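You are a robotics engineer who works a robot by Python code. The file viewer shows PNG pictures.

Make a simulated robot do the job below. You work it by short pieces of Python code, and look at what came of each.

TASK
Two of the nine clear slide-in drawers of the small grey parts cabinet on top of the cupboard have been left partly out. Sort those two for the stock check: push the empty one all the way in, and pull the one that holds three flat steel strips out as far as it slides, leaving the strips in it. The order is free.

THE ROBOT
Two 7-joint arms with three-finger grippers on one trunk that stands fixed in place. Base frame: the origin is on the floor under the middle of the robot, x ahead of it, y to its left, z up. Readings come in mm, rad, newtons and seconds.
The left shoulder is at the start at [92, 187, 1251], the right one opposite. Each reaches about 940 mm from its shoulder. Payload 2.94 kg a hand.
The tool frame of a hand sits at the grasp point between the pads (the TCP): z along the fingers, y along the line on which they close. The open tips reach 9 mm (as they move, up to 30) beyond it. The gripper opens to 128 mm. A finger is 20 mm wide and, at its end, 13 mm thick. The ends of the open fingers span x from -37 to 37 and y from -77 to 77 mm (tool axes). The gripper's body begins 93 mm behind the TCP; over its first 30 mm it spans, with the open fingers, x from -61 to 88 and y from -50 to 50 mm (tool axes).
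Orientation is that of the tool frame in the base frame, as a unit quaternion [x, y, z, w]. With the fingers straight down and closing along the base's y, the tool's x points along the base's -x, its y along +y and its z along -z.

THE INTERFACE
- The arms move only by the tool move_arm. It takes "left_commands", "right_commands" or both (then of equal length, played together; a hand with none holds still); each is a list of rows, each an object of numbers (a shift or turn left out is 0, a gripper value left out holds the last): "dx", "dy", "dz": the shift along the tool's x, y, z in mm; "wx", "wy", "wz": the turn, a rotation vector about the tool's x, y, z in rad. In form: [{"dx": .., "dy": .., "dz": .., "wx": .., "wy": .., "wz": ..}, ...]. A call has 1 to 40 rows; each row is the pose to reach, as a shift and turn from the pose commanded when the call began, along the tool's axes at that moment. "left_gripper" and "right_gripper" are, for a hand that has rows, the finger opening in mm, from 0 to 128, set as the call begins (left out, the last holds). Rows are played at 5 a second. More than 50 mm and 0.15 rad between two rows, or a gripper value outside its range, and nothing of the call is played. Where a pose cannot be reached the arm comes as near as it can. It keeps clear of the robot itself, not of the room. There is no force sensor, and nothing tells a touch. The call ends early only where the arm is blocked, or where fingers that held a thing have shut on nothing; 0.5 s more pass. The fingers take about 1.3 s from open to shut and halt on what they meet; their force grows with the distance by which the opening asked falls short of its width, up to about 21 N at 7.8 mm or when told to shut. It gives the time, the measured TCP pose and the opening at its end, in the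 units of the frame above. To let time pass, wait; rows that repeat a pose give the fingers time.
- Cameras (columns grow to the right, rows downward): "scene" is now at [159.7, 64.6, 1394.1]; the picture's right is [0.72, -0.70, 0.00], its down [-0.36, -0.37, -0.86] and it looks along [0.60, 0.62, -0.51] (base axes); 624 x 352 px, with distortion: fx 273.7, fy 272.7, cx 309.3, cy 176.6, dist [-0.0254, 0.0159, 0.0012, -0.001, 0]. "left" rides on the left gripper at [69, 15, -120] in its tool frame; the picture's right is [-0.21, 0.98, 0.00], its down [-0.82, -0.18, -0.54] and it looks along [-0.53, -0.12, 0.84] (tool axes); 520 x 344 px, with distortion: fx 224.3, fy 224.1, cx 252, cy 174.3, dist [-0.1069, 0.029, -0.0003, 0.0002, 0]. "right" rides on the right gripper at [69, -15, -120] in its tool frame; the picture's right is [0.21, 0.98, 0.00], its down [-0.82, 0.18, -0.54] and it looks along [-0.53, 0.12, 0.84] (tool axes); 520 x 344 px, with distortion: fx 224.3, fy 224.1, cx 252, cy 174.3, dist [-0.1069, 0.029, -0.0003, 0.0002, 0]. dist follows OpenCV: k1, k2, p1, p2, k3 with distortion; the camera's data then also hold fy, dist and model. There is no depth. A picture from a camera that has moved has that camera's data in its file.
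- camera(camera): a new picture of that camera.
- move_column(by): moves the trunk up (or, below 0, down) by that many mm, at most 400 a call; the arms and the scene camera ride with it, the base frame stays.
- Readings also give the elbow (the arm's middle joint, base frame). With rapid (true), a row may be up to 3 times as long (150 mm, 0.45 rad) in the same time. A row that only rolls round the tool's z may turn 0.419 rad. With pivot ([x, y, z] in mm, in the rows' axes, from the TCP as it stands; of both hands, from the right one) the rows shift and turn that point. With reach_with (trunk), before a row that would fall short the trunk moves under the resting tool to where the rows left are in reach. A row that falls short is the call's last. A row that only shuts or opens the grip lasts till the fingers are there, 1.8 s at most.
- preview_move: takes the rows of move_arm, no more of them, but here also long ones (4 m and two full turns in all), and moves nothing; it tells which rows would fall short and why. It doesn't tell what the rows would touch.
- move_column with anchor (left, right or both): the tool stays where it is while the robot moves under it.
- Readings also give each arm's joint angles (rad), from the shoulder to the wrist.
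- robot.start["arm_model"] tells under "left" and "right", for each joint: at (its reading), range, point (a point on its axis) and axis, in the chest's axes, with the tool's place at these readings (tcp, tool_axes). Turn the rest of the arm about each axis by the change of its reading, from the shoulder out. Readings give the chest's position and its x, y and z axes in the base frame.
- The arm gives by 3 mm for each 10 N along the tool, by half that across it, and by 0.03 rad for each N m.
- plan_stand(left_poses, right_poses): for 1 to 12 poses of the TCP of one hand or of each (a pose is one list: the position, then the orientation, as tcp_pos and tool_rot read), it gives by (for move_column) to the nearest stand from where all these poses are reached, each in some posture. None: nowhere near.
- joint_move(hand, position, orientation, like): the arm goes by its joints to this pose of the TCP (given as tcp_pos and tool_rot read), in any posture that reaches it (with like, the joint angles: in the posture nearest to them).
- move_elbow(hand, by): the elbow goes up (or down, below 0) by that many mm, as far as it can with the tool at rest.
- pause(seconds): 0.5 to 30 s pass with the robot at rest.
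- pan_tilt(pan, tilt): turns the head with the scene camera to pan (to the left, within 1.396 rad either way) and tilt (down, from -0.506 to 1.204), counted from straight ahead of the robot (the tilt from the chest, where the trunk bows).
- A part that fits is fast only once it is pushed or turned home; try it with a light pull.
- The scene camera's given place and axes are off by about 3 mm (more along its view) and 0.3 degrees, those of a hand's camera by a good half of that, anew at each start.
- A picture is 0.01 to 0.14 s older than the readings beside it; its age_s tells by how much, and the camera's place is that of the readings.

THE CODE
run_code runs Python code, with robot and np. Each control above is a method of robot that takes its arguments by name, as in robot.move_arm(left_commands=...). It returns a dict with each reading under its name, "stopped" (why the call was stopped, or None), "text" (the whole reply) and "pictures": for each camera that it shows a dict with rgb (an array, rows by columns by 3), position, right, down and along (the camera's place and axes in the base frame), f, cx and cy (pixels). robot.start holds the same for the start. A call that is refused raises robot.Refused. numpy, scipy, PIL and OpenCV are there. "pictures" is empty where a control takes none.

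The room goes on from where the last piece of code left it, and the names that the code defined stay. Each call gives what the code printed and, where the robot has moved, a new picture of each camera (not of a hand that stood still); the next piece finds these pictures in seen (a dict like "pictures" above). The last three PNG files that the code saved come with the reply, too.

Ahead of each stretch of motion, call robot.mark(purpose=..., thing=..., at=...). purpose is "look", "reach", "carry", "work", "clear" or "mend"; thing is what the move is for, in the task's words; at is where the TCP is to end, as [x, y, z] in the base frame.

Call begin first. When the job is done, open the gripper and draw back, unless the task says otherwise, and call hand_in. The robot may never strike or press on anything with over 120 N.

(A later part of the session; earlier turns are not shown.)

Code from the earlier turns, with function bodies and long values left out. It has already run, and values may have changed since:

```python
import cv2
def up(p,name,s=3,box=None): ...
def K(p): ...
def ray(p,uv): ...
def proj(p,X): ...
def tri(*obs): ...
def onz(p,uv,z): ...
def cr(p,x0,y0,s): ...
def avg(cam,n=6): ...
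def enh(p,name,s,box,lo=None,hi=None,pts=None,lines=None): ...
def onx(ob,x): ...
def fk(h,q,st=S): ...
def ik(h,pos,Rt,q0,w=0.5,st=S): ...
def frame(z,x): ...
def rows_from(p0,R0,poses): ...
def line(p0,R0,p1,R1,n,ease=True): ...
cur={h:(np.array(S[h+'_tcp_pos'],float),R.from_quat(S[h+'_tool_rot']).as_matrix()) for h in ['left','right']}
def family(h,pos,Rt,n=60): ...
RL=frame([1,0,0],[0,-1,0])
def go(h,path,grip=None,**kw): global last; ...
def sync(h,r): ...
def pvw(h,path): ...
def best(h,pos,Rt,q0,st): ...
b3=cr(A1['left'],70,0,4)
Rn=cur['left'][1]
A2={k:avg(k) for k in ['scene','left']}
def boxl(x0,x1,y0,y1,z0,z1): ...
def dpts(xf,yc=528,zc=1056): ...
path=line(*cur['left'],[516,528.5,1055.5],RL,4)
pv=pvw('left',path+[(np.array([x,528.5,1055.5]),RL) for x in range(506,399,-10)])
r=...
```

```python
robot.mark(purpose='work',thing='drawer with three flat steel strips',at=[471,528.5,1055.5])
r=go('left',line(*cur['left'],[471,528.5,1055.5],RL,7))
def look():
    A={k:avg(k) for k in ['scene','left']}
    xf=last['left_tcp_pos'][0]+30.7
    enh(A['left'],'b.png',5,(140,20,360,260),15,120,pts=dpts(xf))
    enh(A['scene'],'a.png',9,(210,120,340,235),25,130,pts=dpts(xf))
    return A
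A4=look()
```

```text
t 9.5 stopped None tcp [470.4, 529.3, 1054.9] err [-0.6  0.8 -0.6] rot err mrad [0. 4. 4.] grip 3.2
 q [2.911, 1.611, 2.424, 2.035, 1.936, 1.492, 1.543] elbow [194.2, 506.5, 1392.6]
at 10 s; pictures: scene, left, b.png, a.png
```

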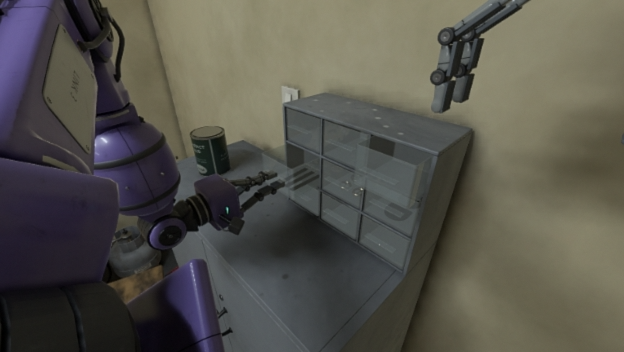

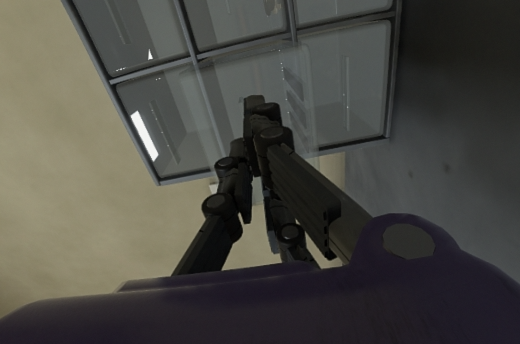

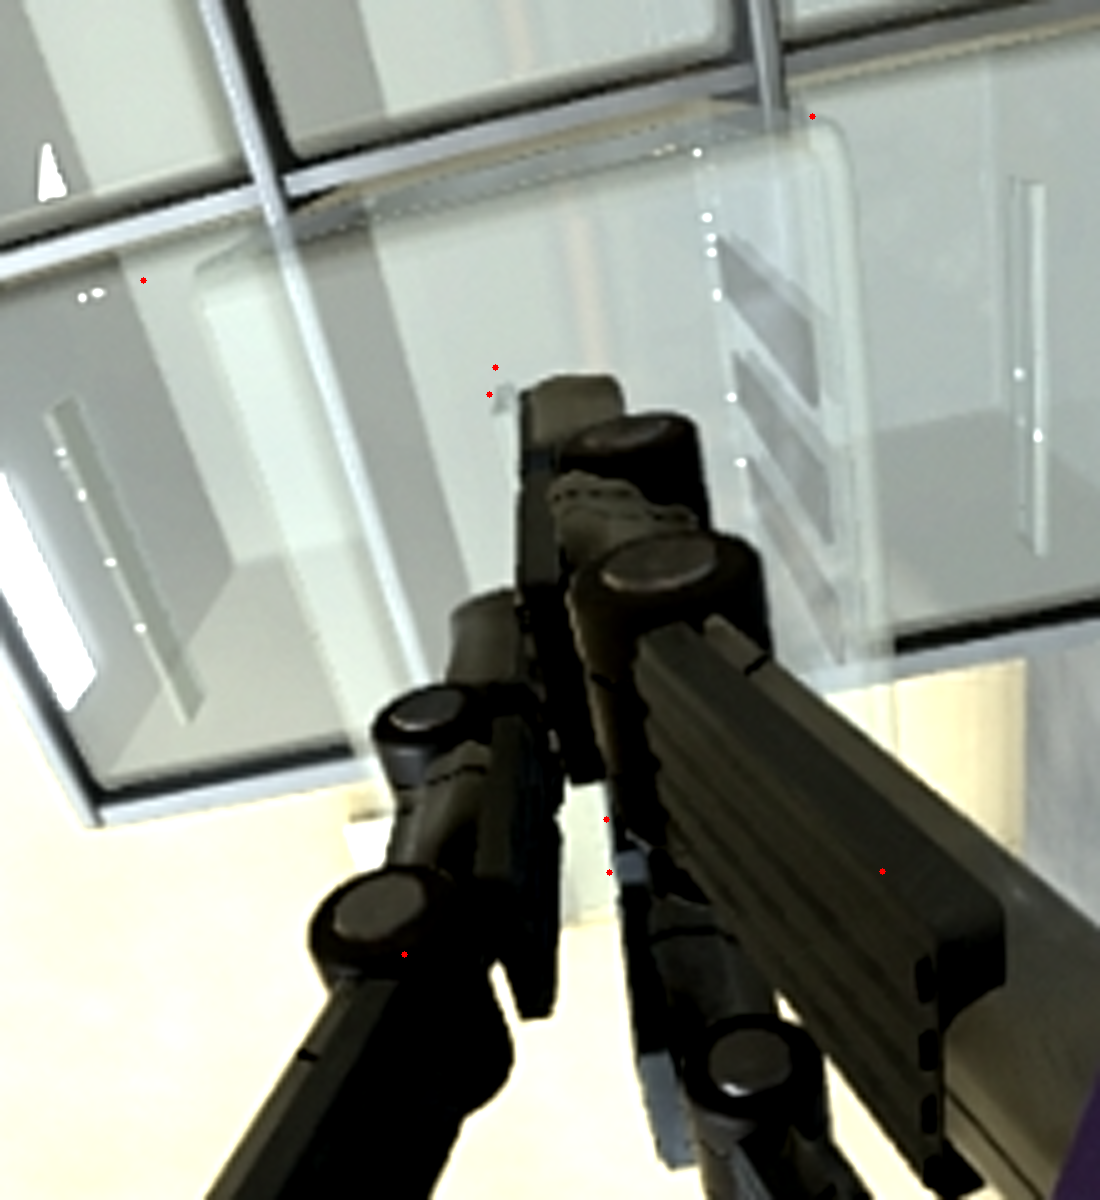

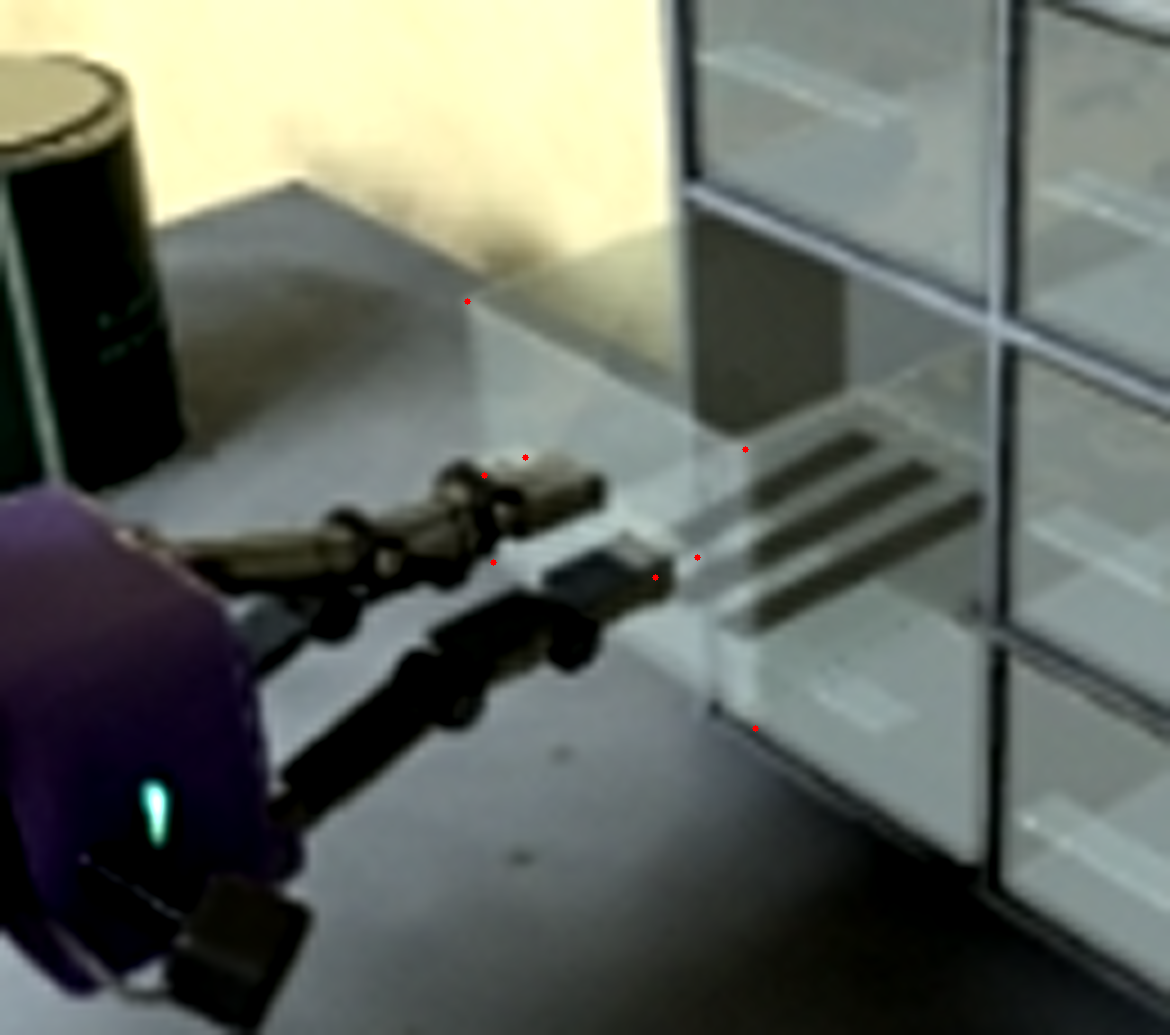

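```python
a4=cr(A4['scene'],210,120,9)
print('back corner',onz(*a4(848,397),1014))
def shift(pa,pb,box):
    f=lambda p:cv2.resize(np.asarray(p['rgb'],np.float32).mean(2),None,fx=8,fy=8,interpolation=cv2.INTER_CUBIC)
    x0,y0,x1,y1=[8*v for v in box];m=8*8
    res=cv2.matchTemplate(f(pb)[y0-m:y1+m,x0-m:x1+m],f(pa)[y0:y1,x0:x1],cv2.TM_CCOEFF_NORMED)
    _,mx,_,loc=cv2.minMaxLoc(res);return (np.array(loc)-m)/8,round(mx,2)
robot.mark(purpose='work',thing='drawer with three flat steel strips',at=[435,528.5,1055.5])
for x in (459,447,435):
    r=go('left',line(*cur['left'],[x,528.5,1055.5],RL,2))
    cs=shift(A4['scene'],avg('scene',2),(370,110,470,270));print('cabinet shift',cs)
    if r['stopped'] or r['left_tcp_pos'][0]-x>1.5 or r['left_grip_width']<2 or np.abs(cs[0]).max()>0.6: break
A5=look()
```

```text
back corner [ 643.3  585.7 1014. ]
t 10.3 stopped None tcp [459.1, 528.0, 1056.3] err [ 0.1 -0.5  0.8] rot err mrad [0. 4. 4.] grip 3.2
 q [2.868, 1.583, 2.412, 2.054, 1.936, 1.553, 1.555] elbow [203.5, 502.7, 1393.8]
cabinet shift (array([ 0. , -0.6]), 1.0)
at 10 s; pictures: scene, left, b.png, a.png
```

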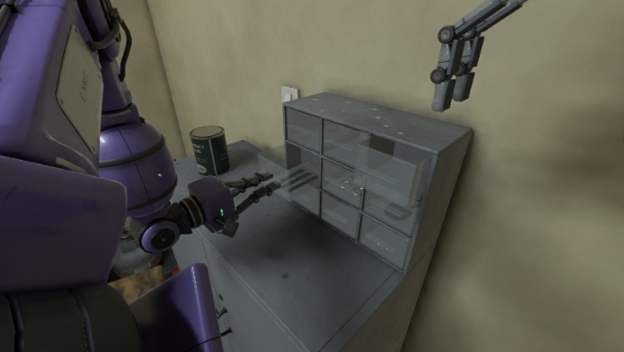

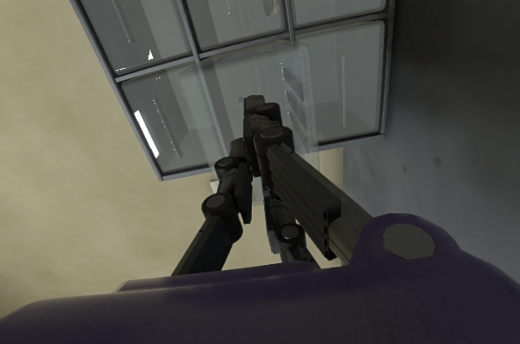

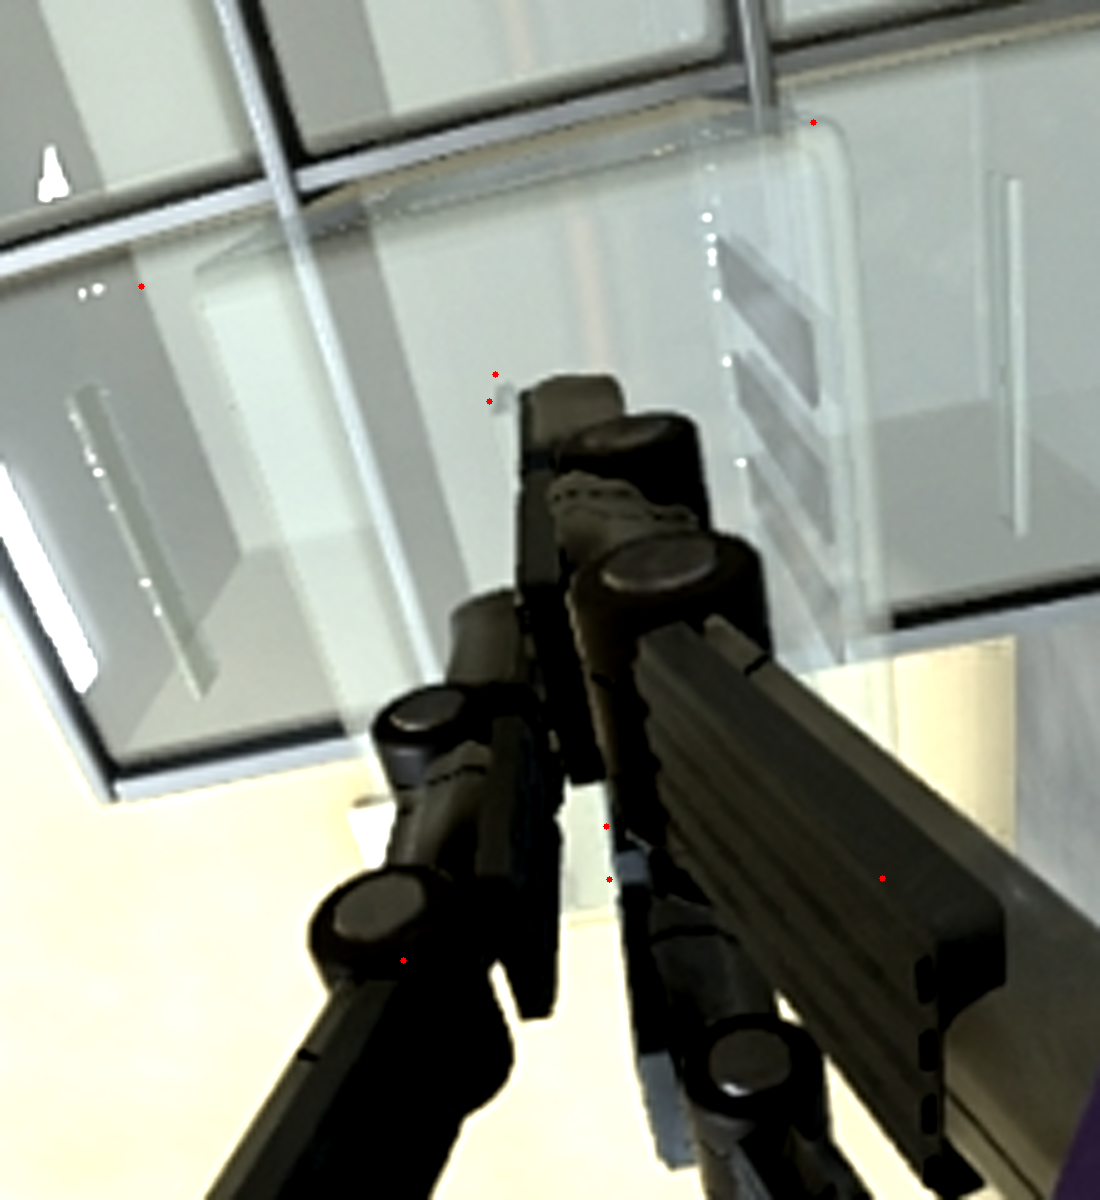

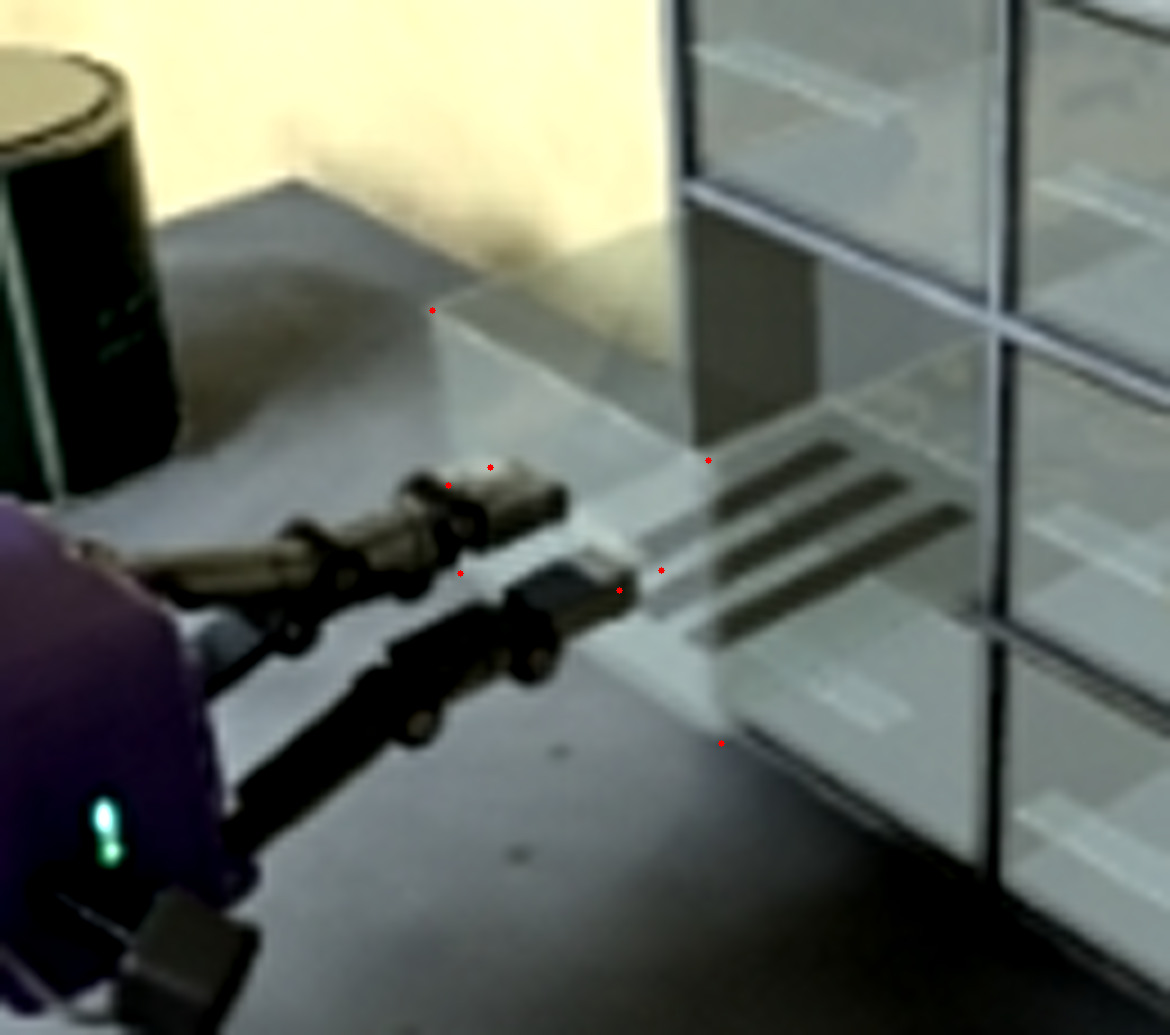

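```python
for x in (447,435):
    r=go('left',line(*cur['left'],[x,528.5,1055.5],RL,2))
    cs=shift(A4['scene'],avg('scene',2),(370,110,470,270));sl=shift(A4['left'],avg('left',2),(286,70,308,125));print('cabinet shift',cs,'slip',sl)
    if r['stopped'] or r['left_tcp_pos'][0]-x>1.5 or r['left_grip_width']<2 or np.abs(cs[0]).max()>1.5 or np.abs(sl[0]).max()>0.6: break
A6=look()
```

```text
t 11.0 stopped None tcp [447.1, 529.6, 1057.3] err [0.1 1.1 1.8] rot err mrad [0. 4. 4.] grip 3.2
 q [2.817, 1.564, 2.409, 2.068, 1.932, 1.607, 1.566] elbow [211.5, 498.7, 1390.1]
cabinet shift (array([ 0. , -0.1]), 1.0) slip (array([-0.4,  0. ]), 0.91)
t 11.9 stopped None tcp [435.8, 529.7, 1055.8] err [0.8 1.2 0.3] rot err mrad [-0.  2.  2.] grip 3.2
 q [2.813, 1.567, 2.382, 2.077, 1.916, 1.639, 1.562] elbow [210.2, 501.1, 1390.9]
cabinet shift (array([ 0. , -0.1]), 1.0) slip (array([0. , 0.1]), 0.9)
at 12 s; pictures: scene, left, b.png, a.png
```

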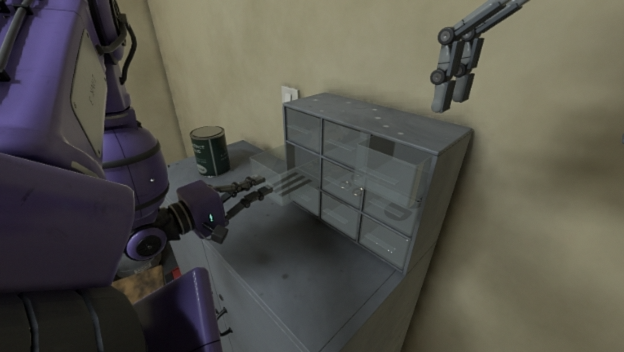

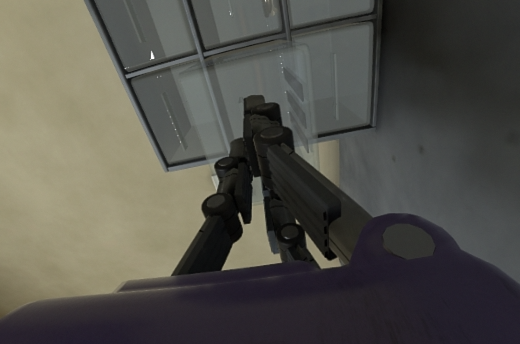

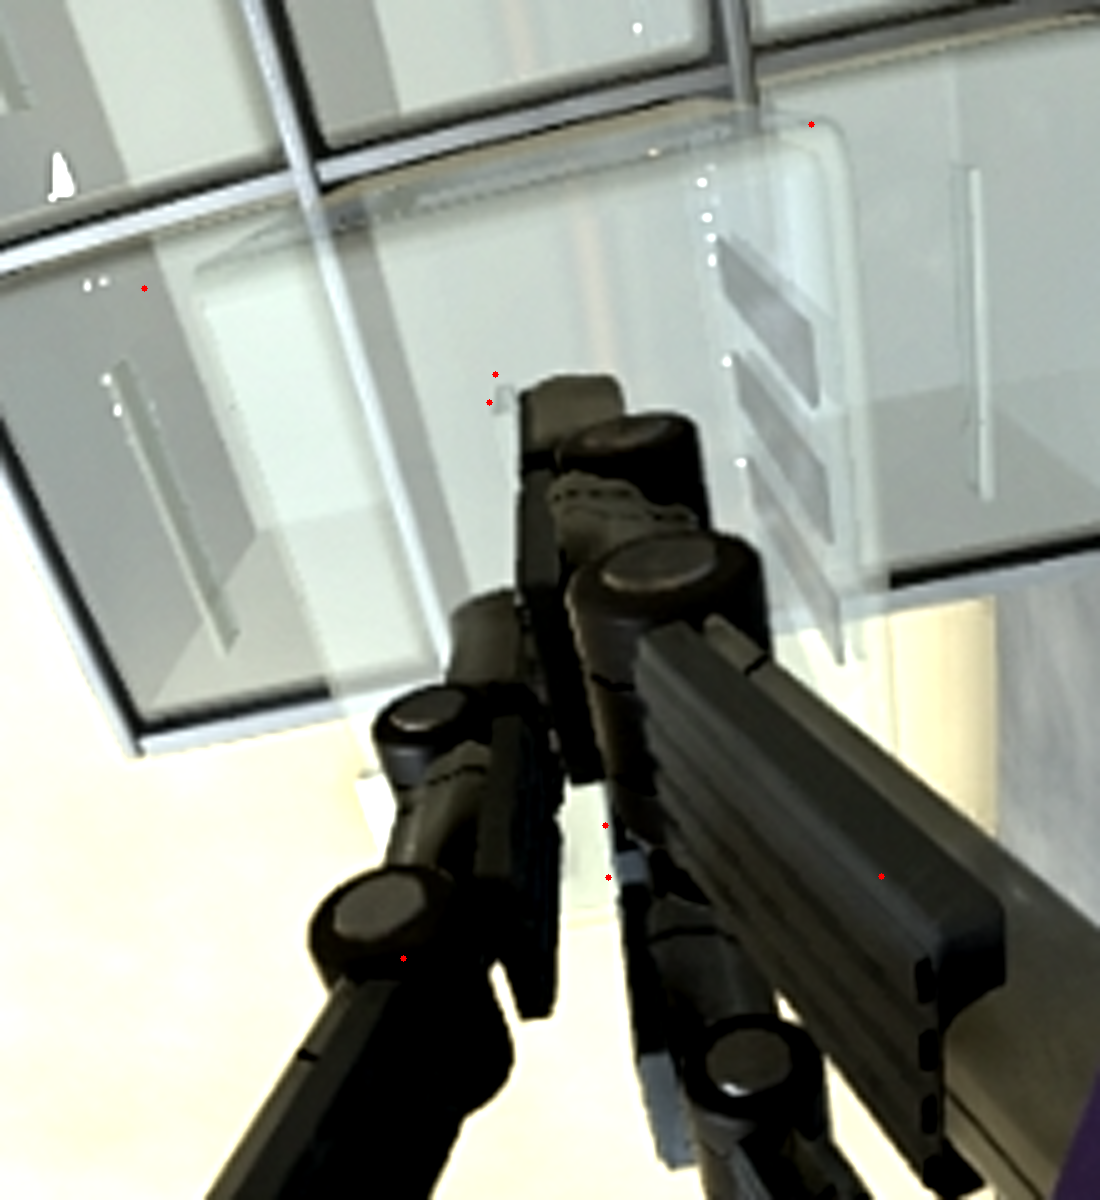

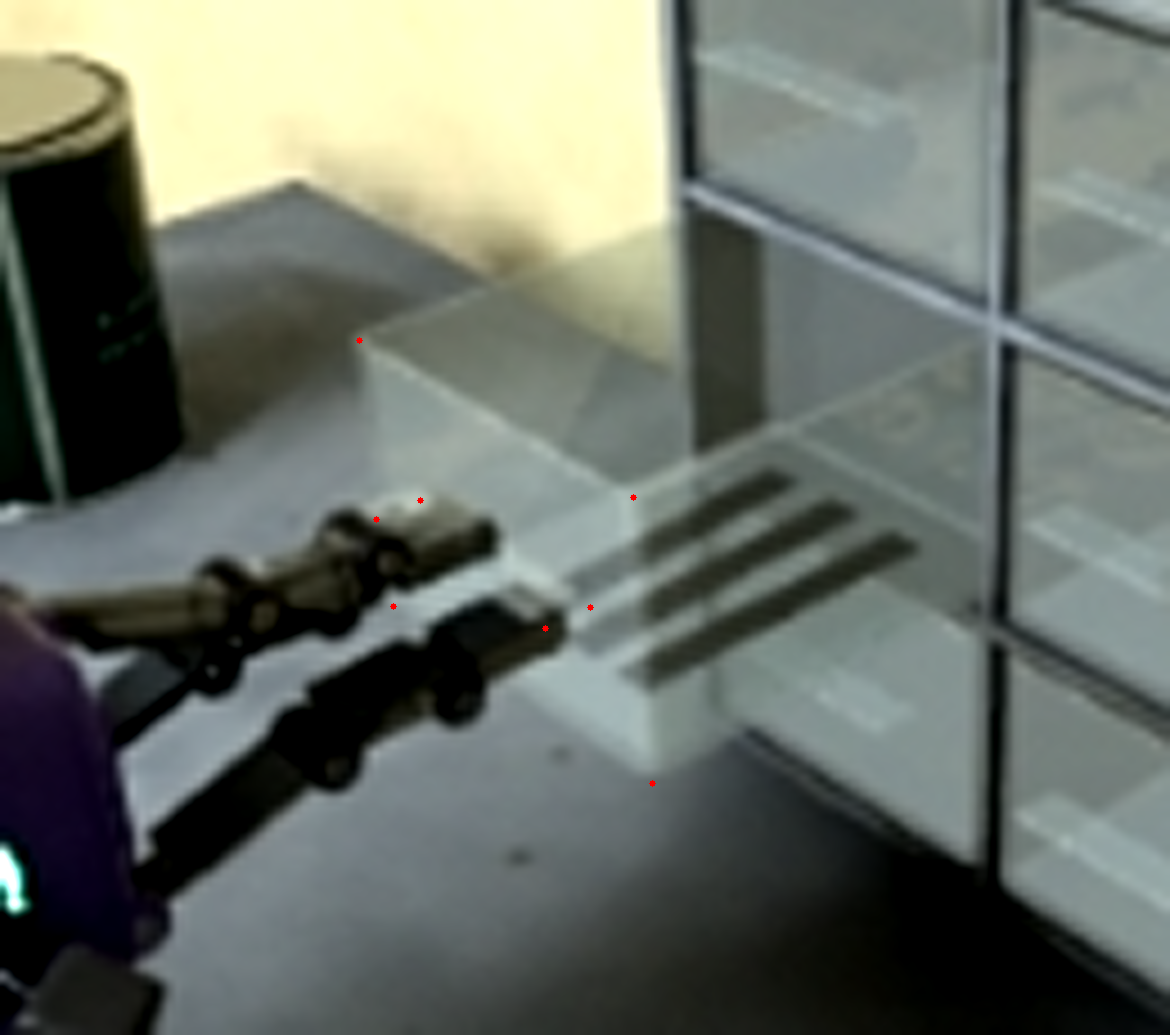

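```python
robot.mark(purpose='work',thing='drawer with three flat steel strips',at=[428,528.5,1055.5])
print(fk('left',r['left_joint angles'])[0])
r=go('left',line(*cur['left'],[428,528.5,1055.5],RL,2))
print(fk('left',r['left_joint angles'])[0])
A7=look()
print('cab',shift(A6['scene'],A7['scene'],(370,110,470,270)),'can',shift(A6['scene'],A7['scene'],(190,120,232,170)),'strips',shift(A6['scene'],A7['scene'],(284,170,314,194)),'slip',shift(A6['left'],A7['left'],(286,70,308,125)))
```

```text
[ 436.1  530.1 1056.2]
t 12.6 stopped None tcp [431.4, 527.8, 1055.3] err [ 3.4 -0.7 -0.2] rot err mrad [-0.  2.  2.] grip 3.2
 q [2.812, 1.567, 2.37, 2.082, 1.909, 1.655, 1.56] elbow [211.1, 502.1, 1395.7]
[ 431.4  529.7 1057.2]
cab (array([0., 0.]), 1.0) can (array([-0.2, -0.1]), 1.0) strips (array([-0.9,  0.2]), 0.99) slip (array([0.1, 0.1]), 0.97)
at 13 s; pictures: scene, left, b.png, a.png
```

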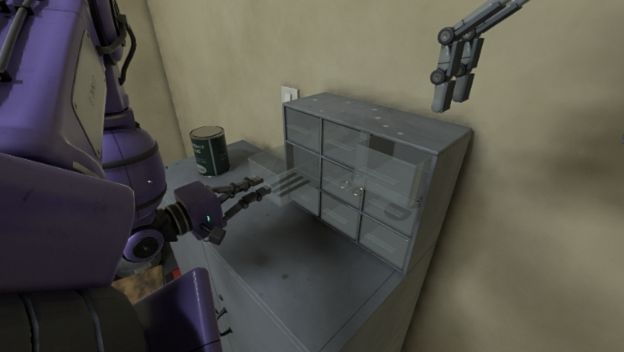

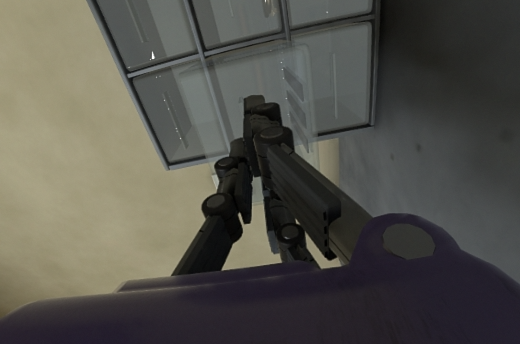

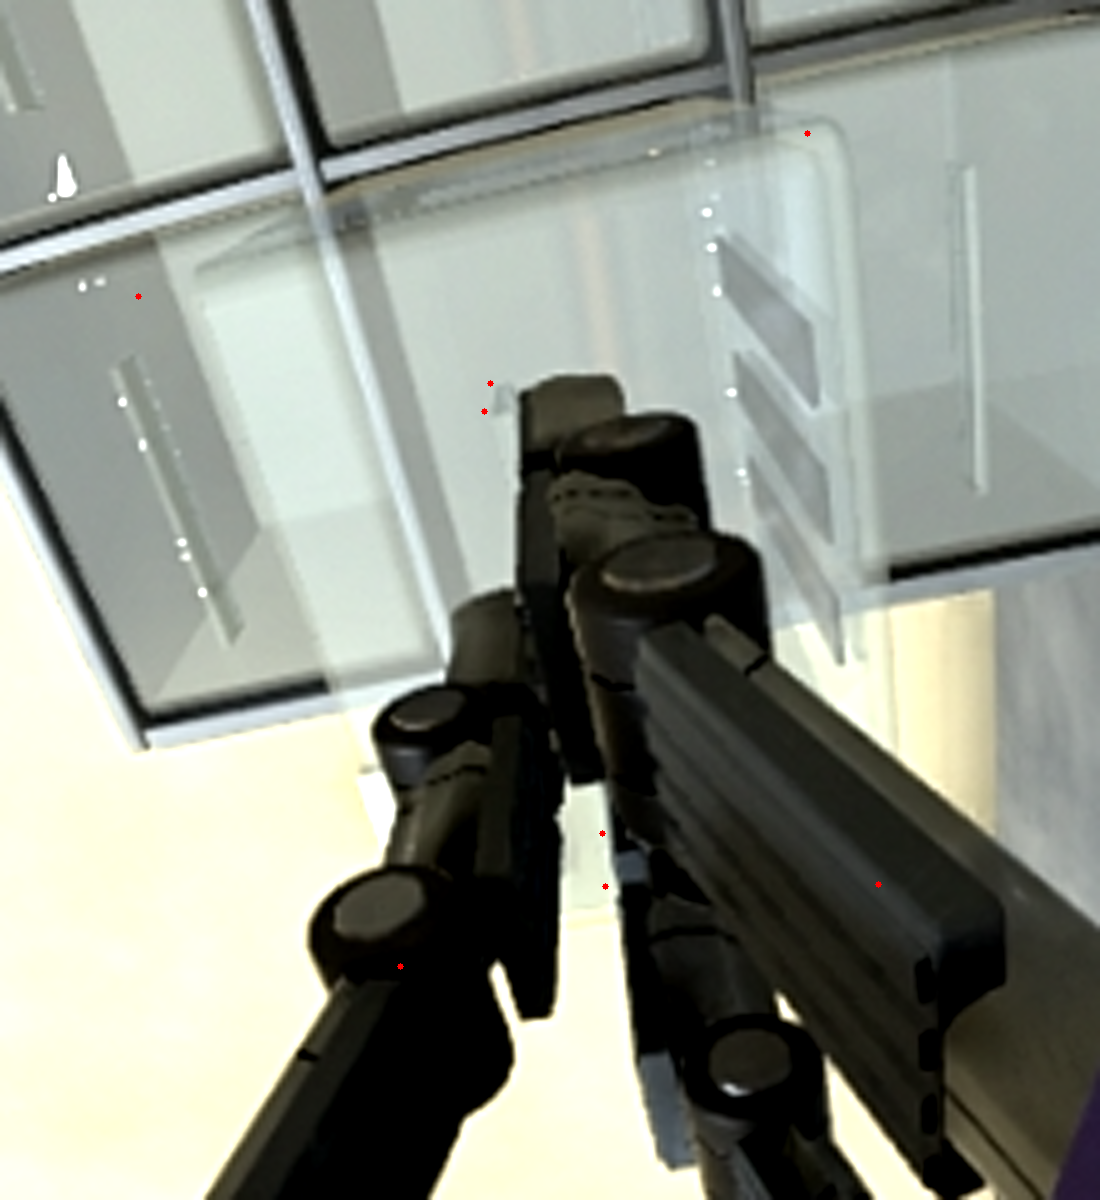

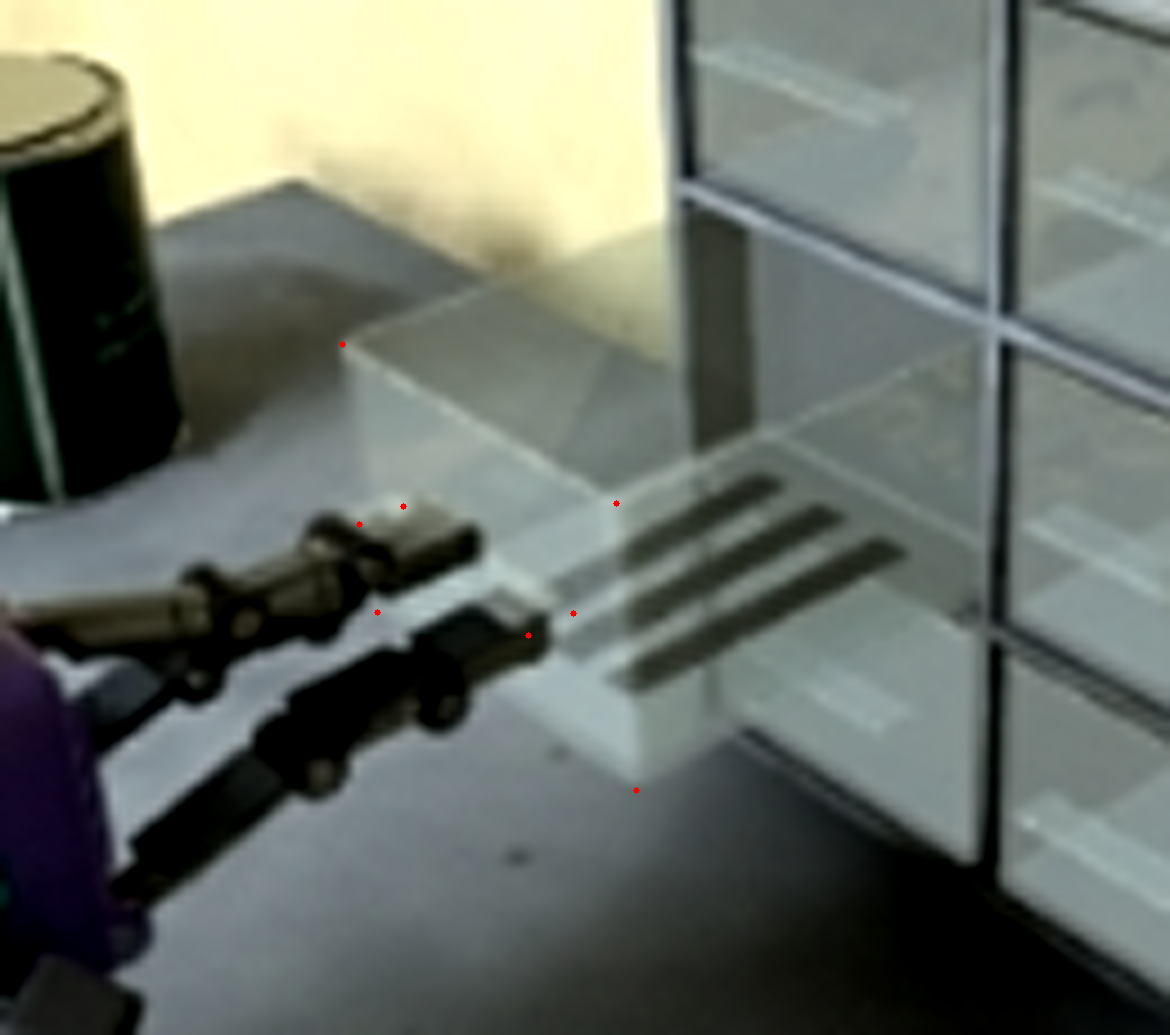

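```python
r=go('left',[(np.array([425,528.5,1055.5]),RL)])
print(fk('left',r['left_joint angles'])[0])
A8=look()
print('cab',shift(A7['scene'],A8['scene'],(370,110,470,270)),'can',shift(A7['scene'],A8['scene'],(190,120,232,170)),'strips',shift(A7['scene'],A8['scene'],(284,170,314,194)),'slip',shift(A7['left'],A8['left'],(286,70,308,125)))
```

```text
t 13.2 stopped None tcp [431.4, 527.8, 1055.3] err [ 6.4 -0.7 -0.2] rot err mrad [-0.  2.  2.] grip 3.2
 q [2.813, 1.567, 2.368, 2.084, 1.909, 1.656, 1.56] elbow [211.1, 502.1, 1395.7]
[ 430.8  529.4 1057.2]
cab (array([0., 0.]), 1.0) can (array([-0.1,  0. ]), 1.0) strips (array([-0.1,  0. ]), 1.0) slip (array([0., 0.]), 0.98)
at 13 s; pictures: scene, b.png, a.png
```

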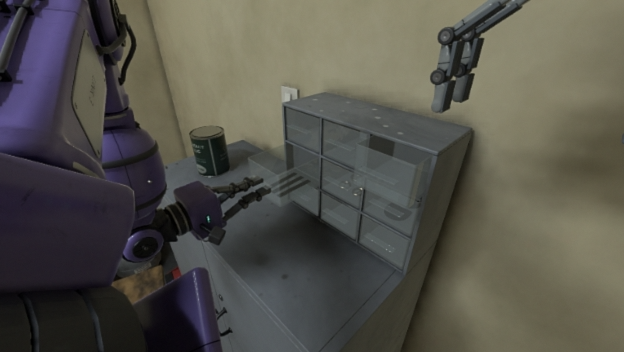

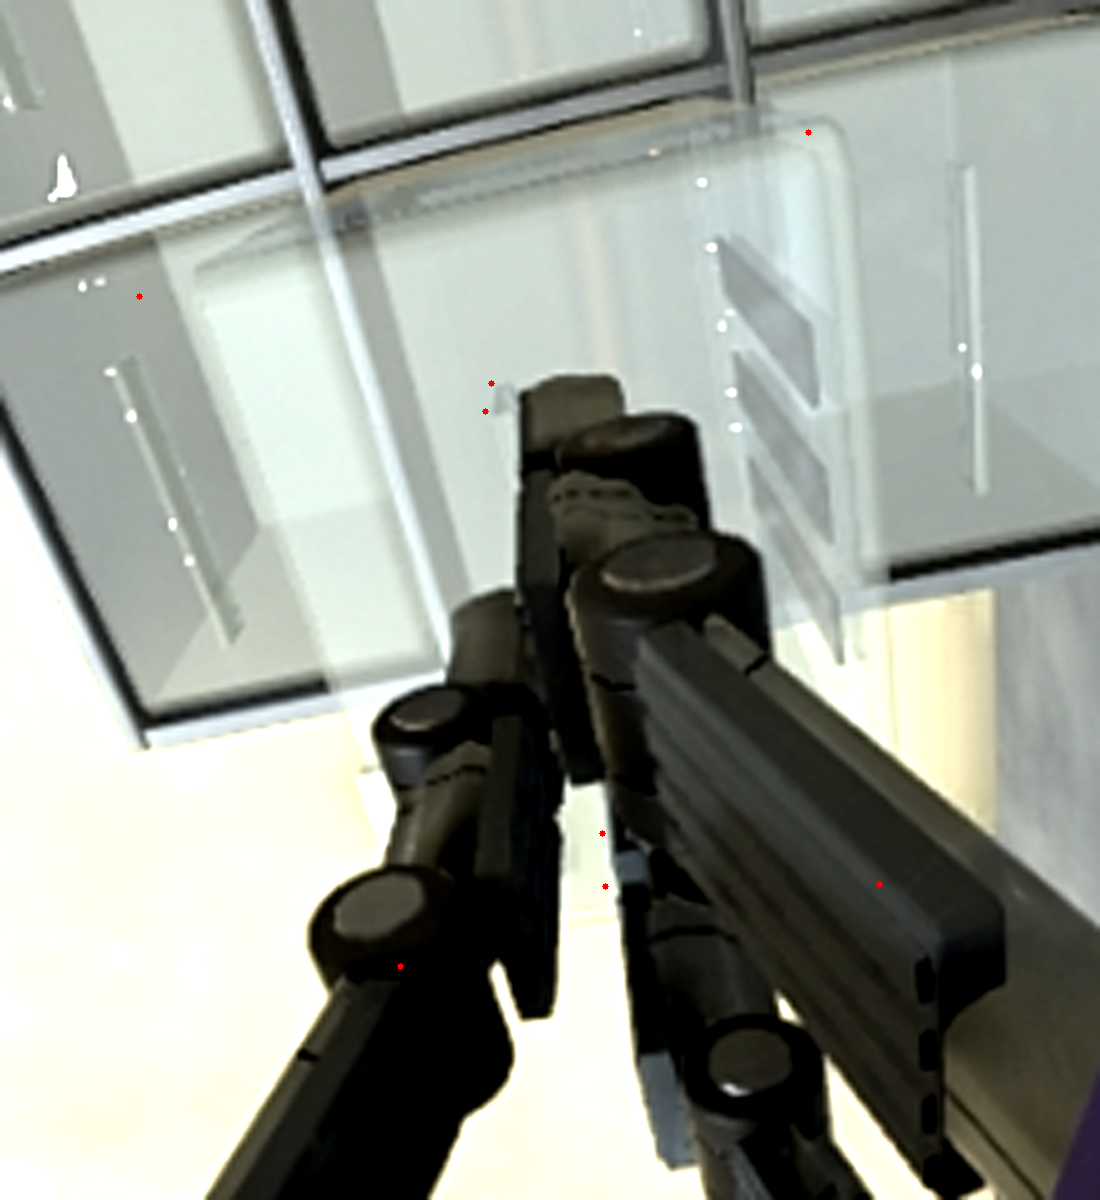

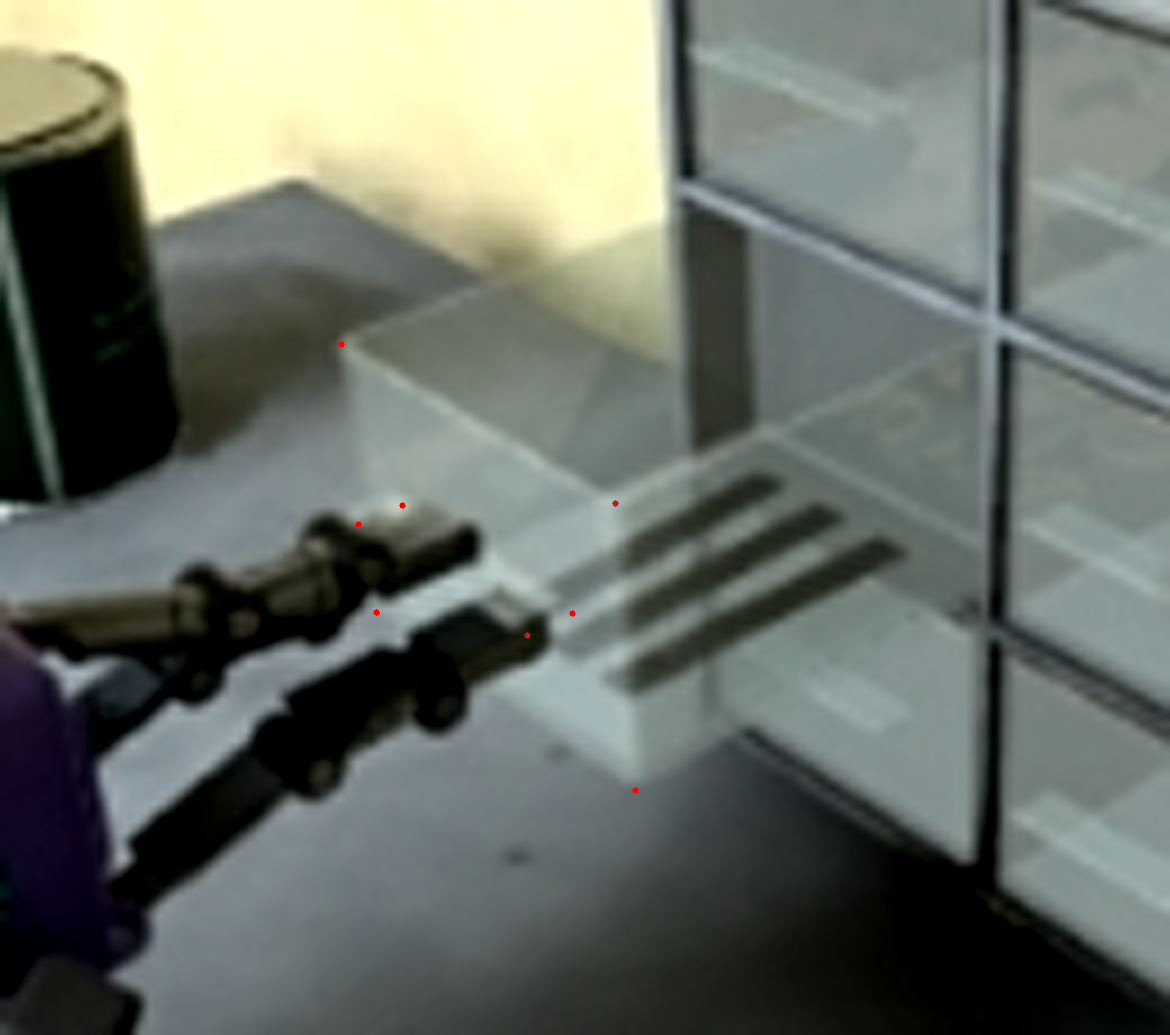

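```python
p_rel=np.array([429.5,528.5,1055.5])
back=[(np.array(p,float),RL) for p in ([420,528.5,1055.5],[402,529,1055.5],[380,534,1057],[360,542,1060],[350,547,1062])]
pv=pvw('left',[(p_rel,RL)]+back);print(pv)
if 'every row' in pv:
    robot.mark(purpose='clear',thing='drawer with three flat steel strips',at=[350,547,1062])
    r=go('left',[(p_rel,RL)],45)
    if r['left_grip_width']>12:
        r=go('left',back)
    A9={k:avg(k) for k in ['scene','left','right']}
    print('strips',shift(A8['scene'],A9['scene'],(284,170,314,194)),'cab',shift(A8['scene'],A9['scene'],(370,110,470,270)))
    enh(A9['scene'],'a.png',6,(230,85,450,280),25,140,pts=dpts(462)+dpts(537,272,1150))
    enh(A9['left'],'b.png',3,(0,0,520,344),15,150,pts=dpts(462))
```

```text
every row is in reach
t 14.1 stopped None tcp [430.8, 527.5, 1055.0] err [ 1.3 -1.  -0.5] rot err mrad [2. 2. 4.] grip 44.9
 q [2.812, 1.569, 2.368, 2.086, 1.908, 1.655, 1.557] elbow [211.1, 502.1, 1395.7]
t 15.6 stopped None tcp [349.2, 547.9, 1062.7] err [-0.8  0.9  0.7] rot err mrad [-0.  2.  2.] grip 44.9
 q [2.843, 1.602, 2.117, 2.08, 1.78, 1.833, 1.59] elbow [194.7, 508.8, 1387.1]
strips (array([0.2, 0.1]), 1.0) cab (array([0.2, 0. ]), 1.0)
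at 16 s; pictures: scene, left, a.png, b.png
```

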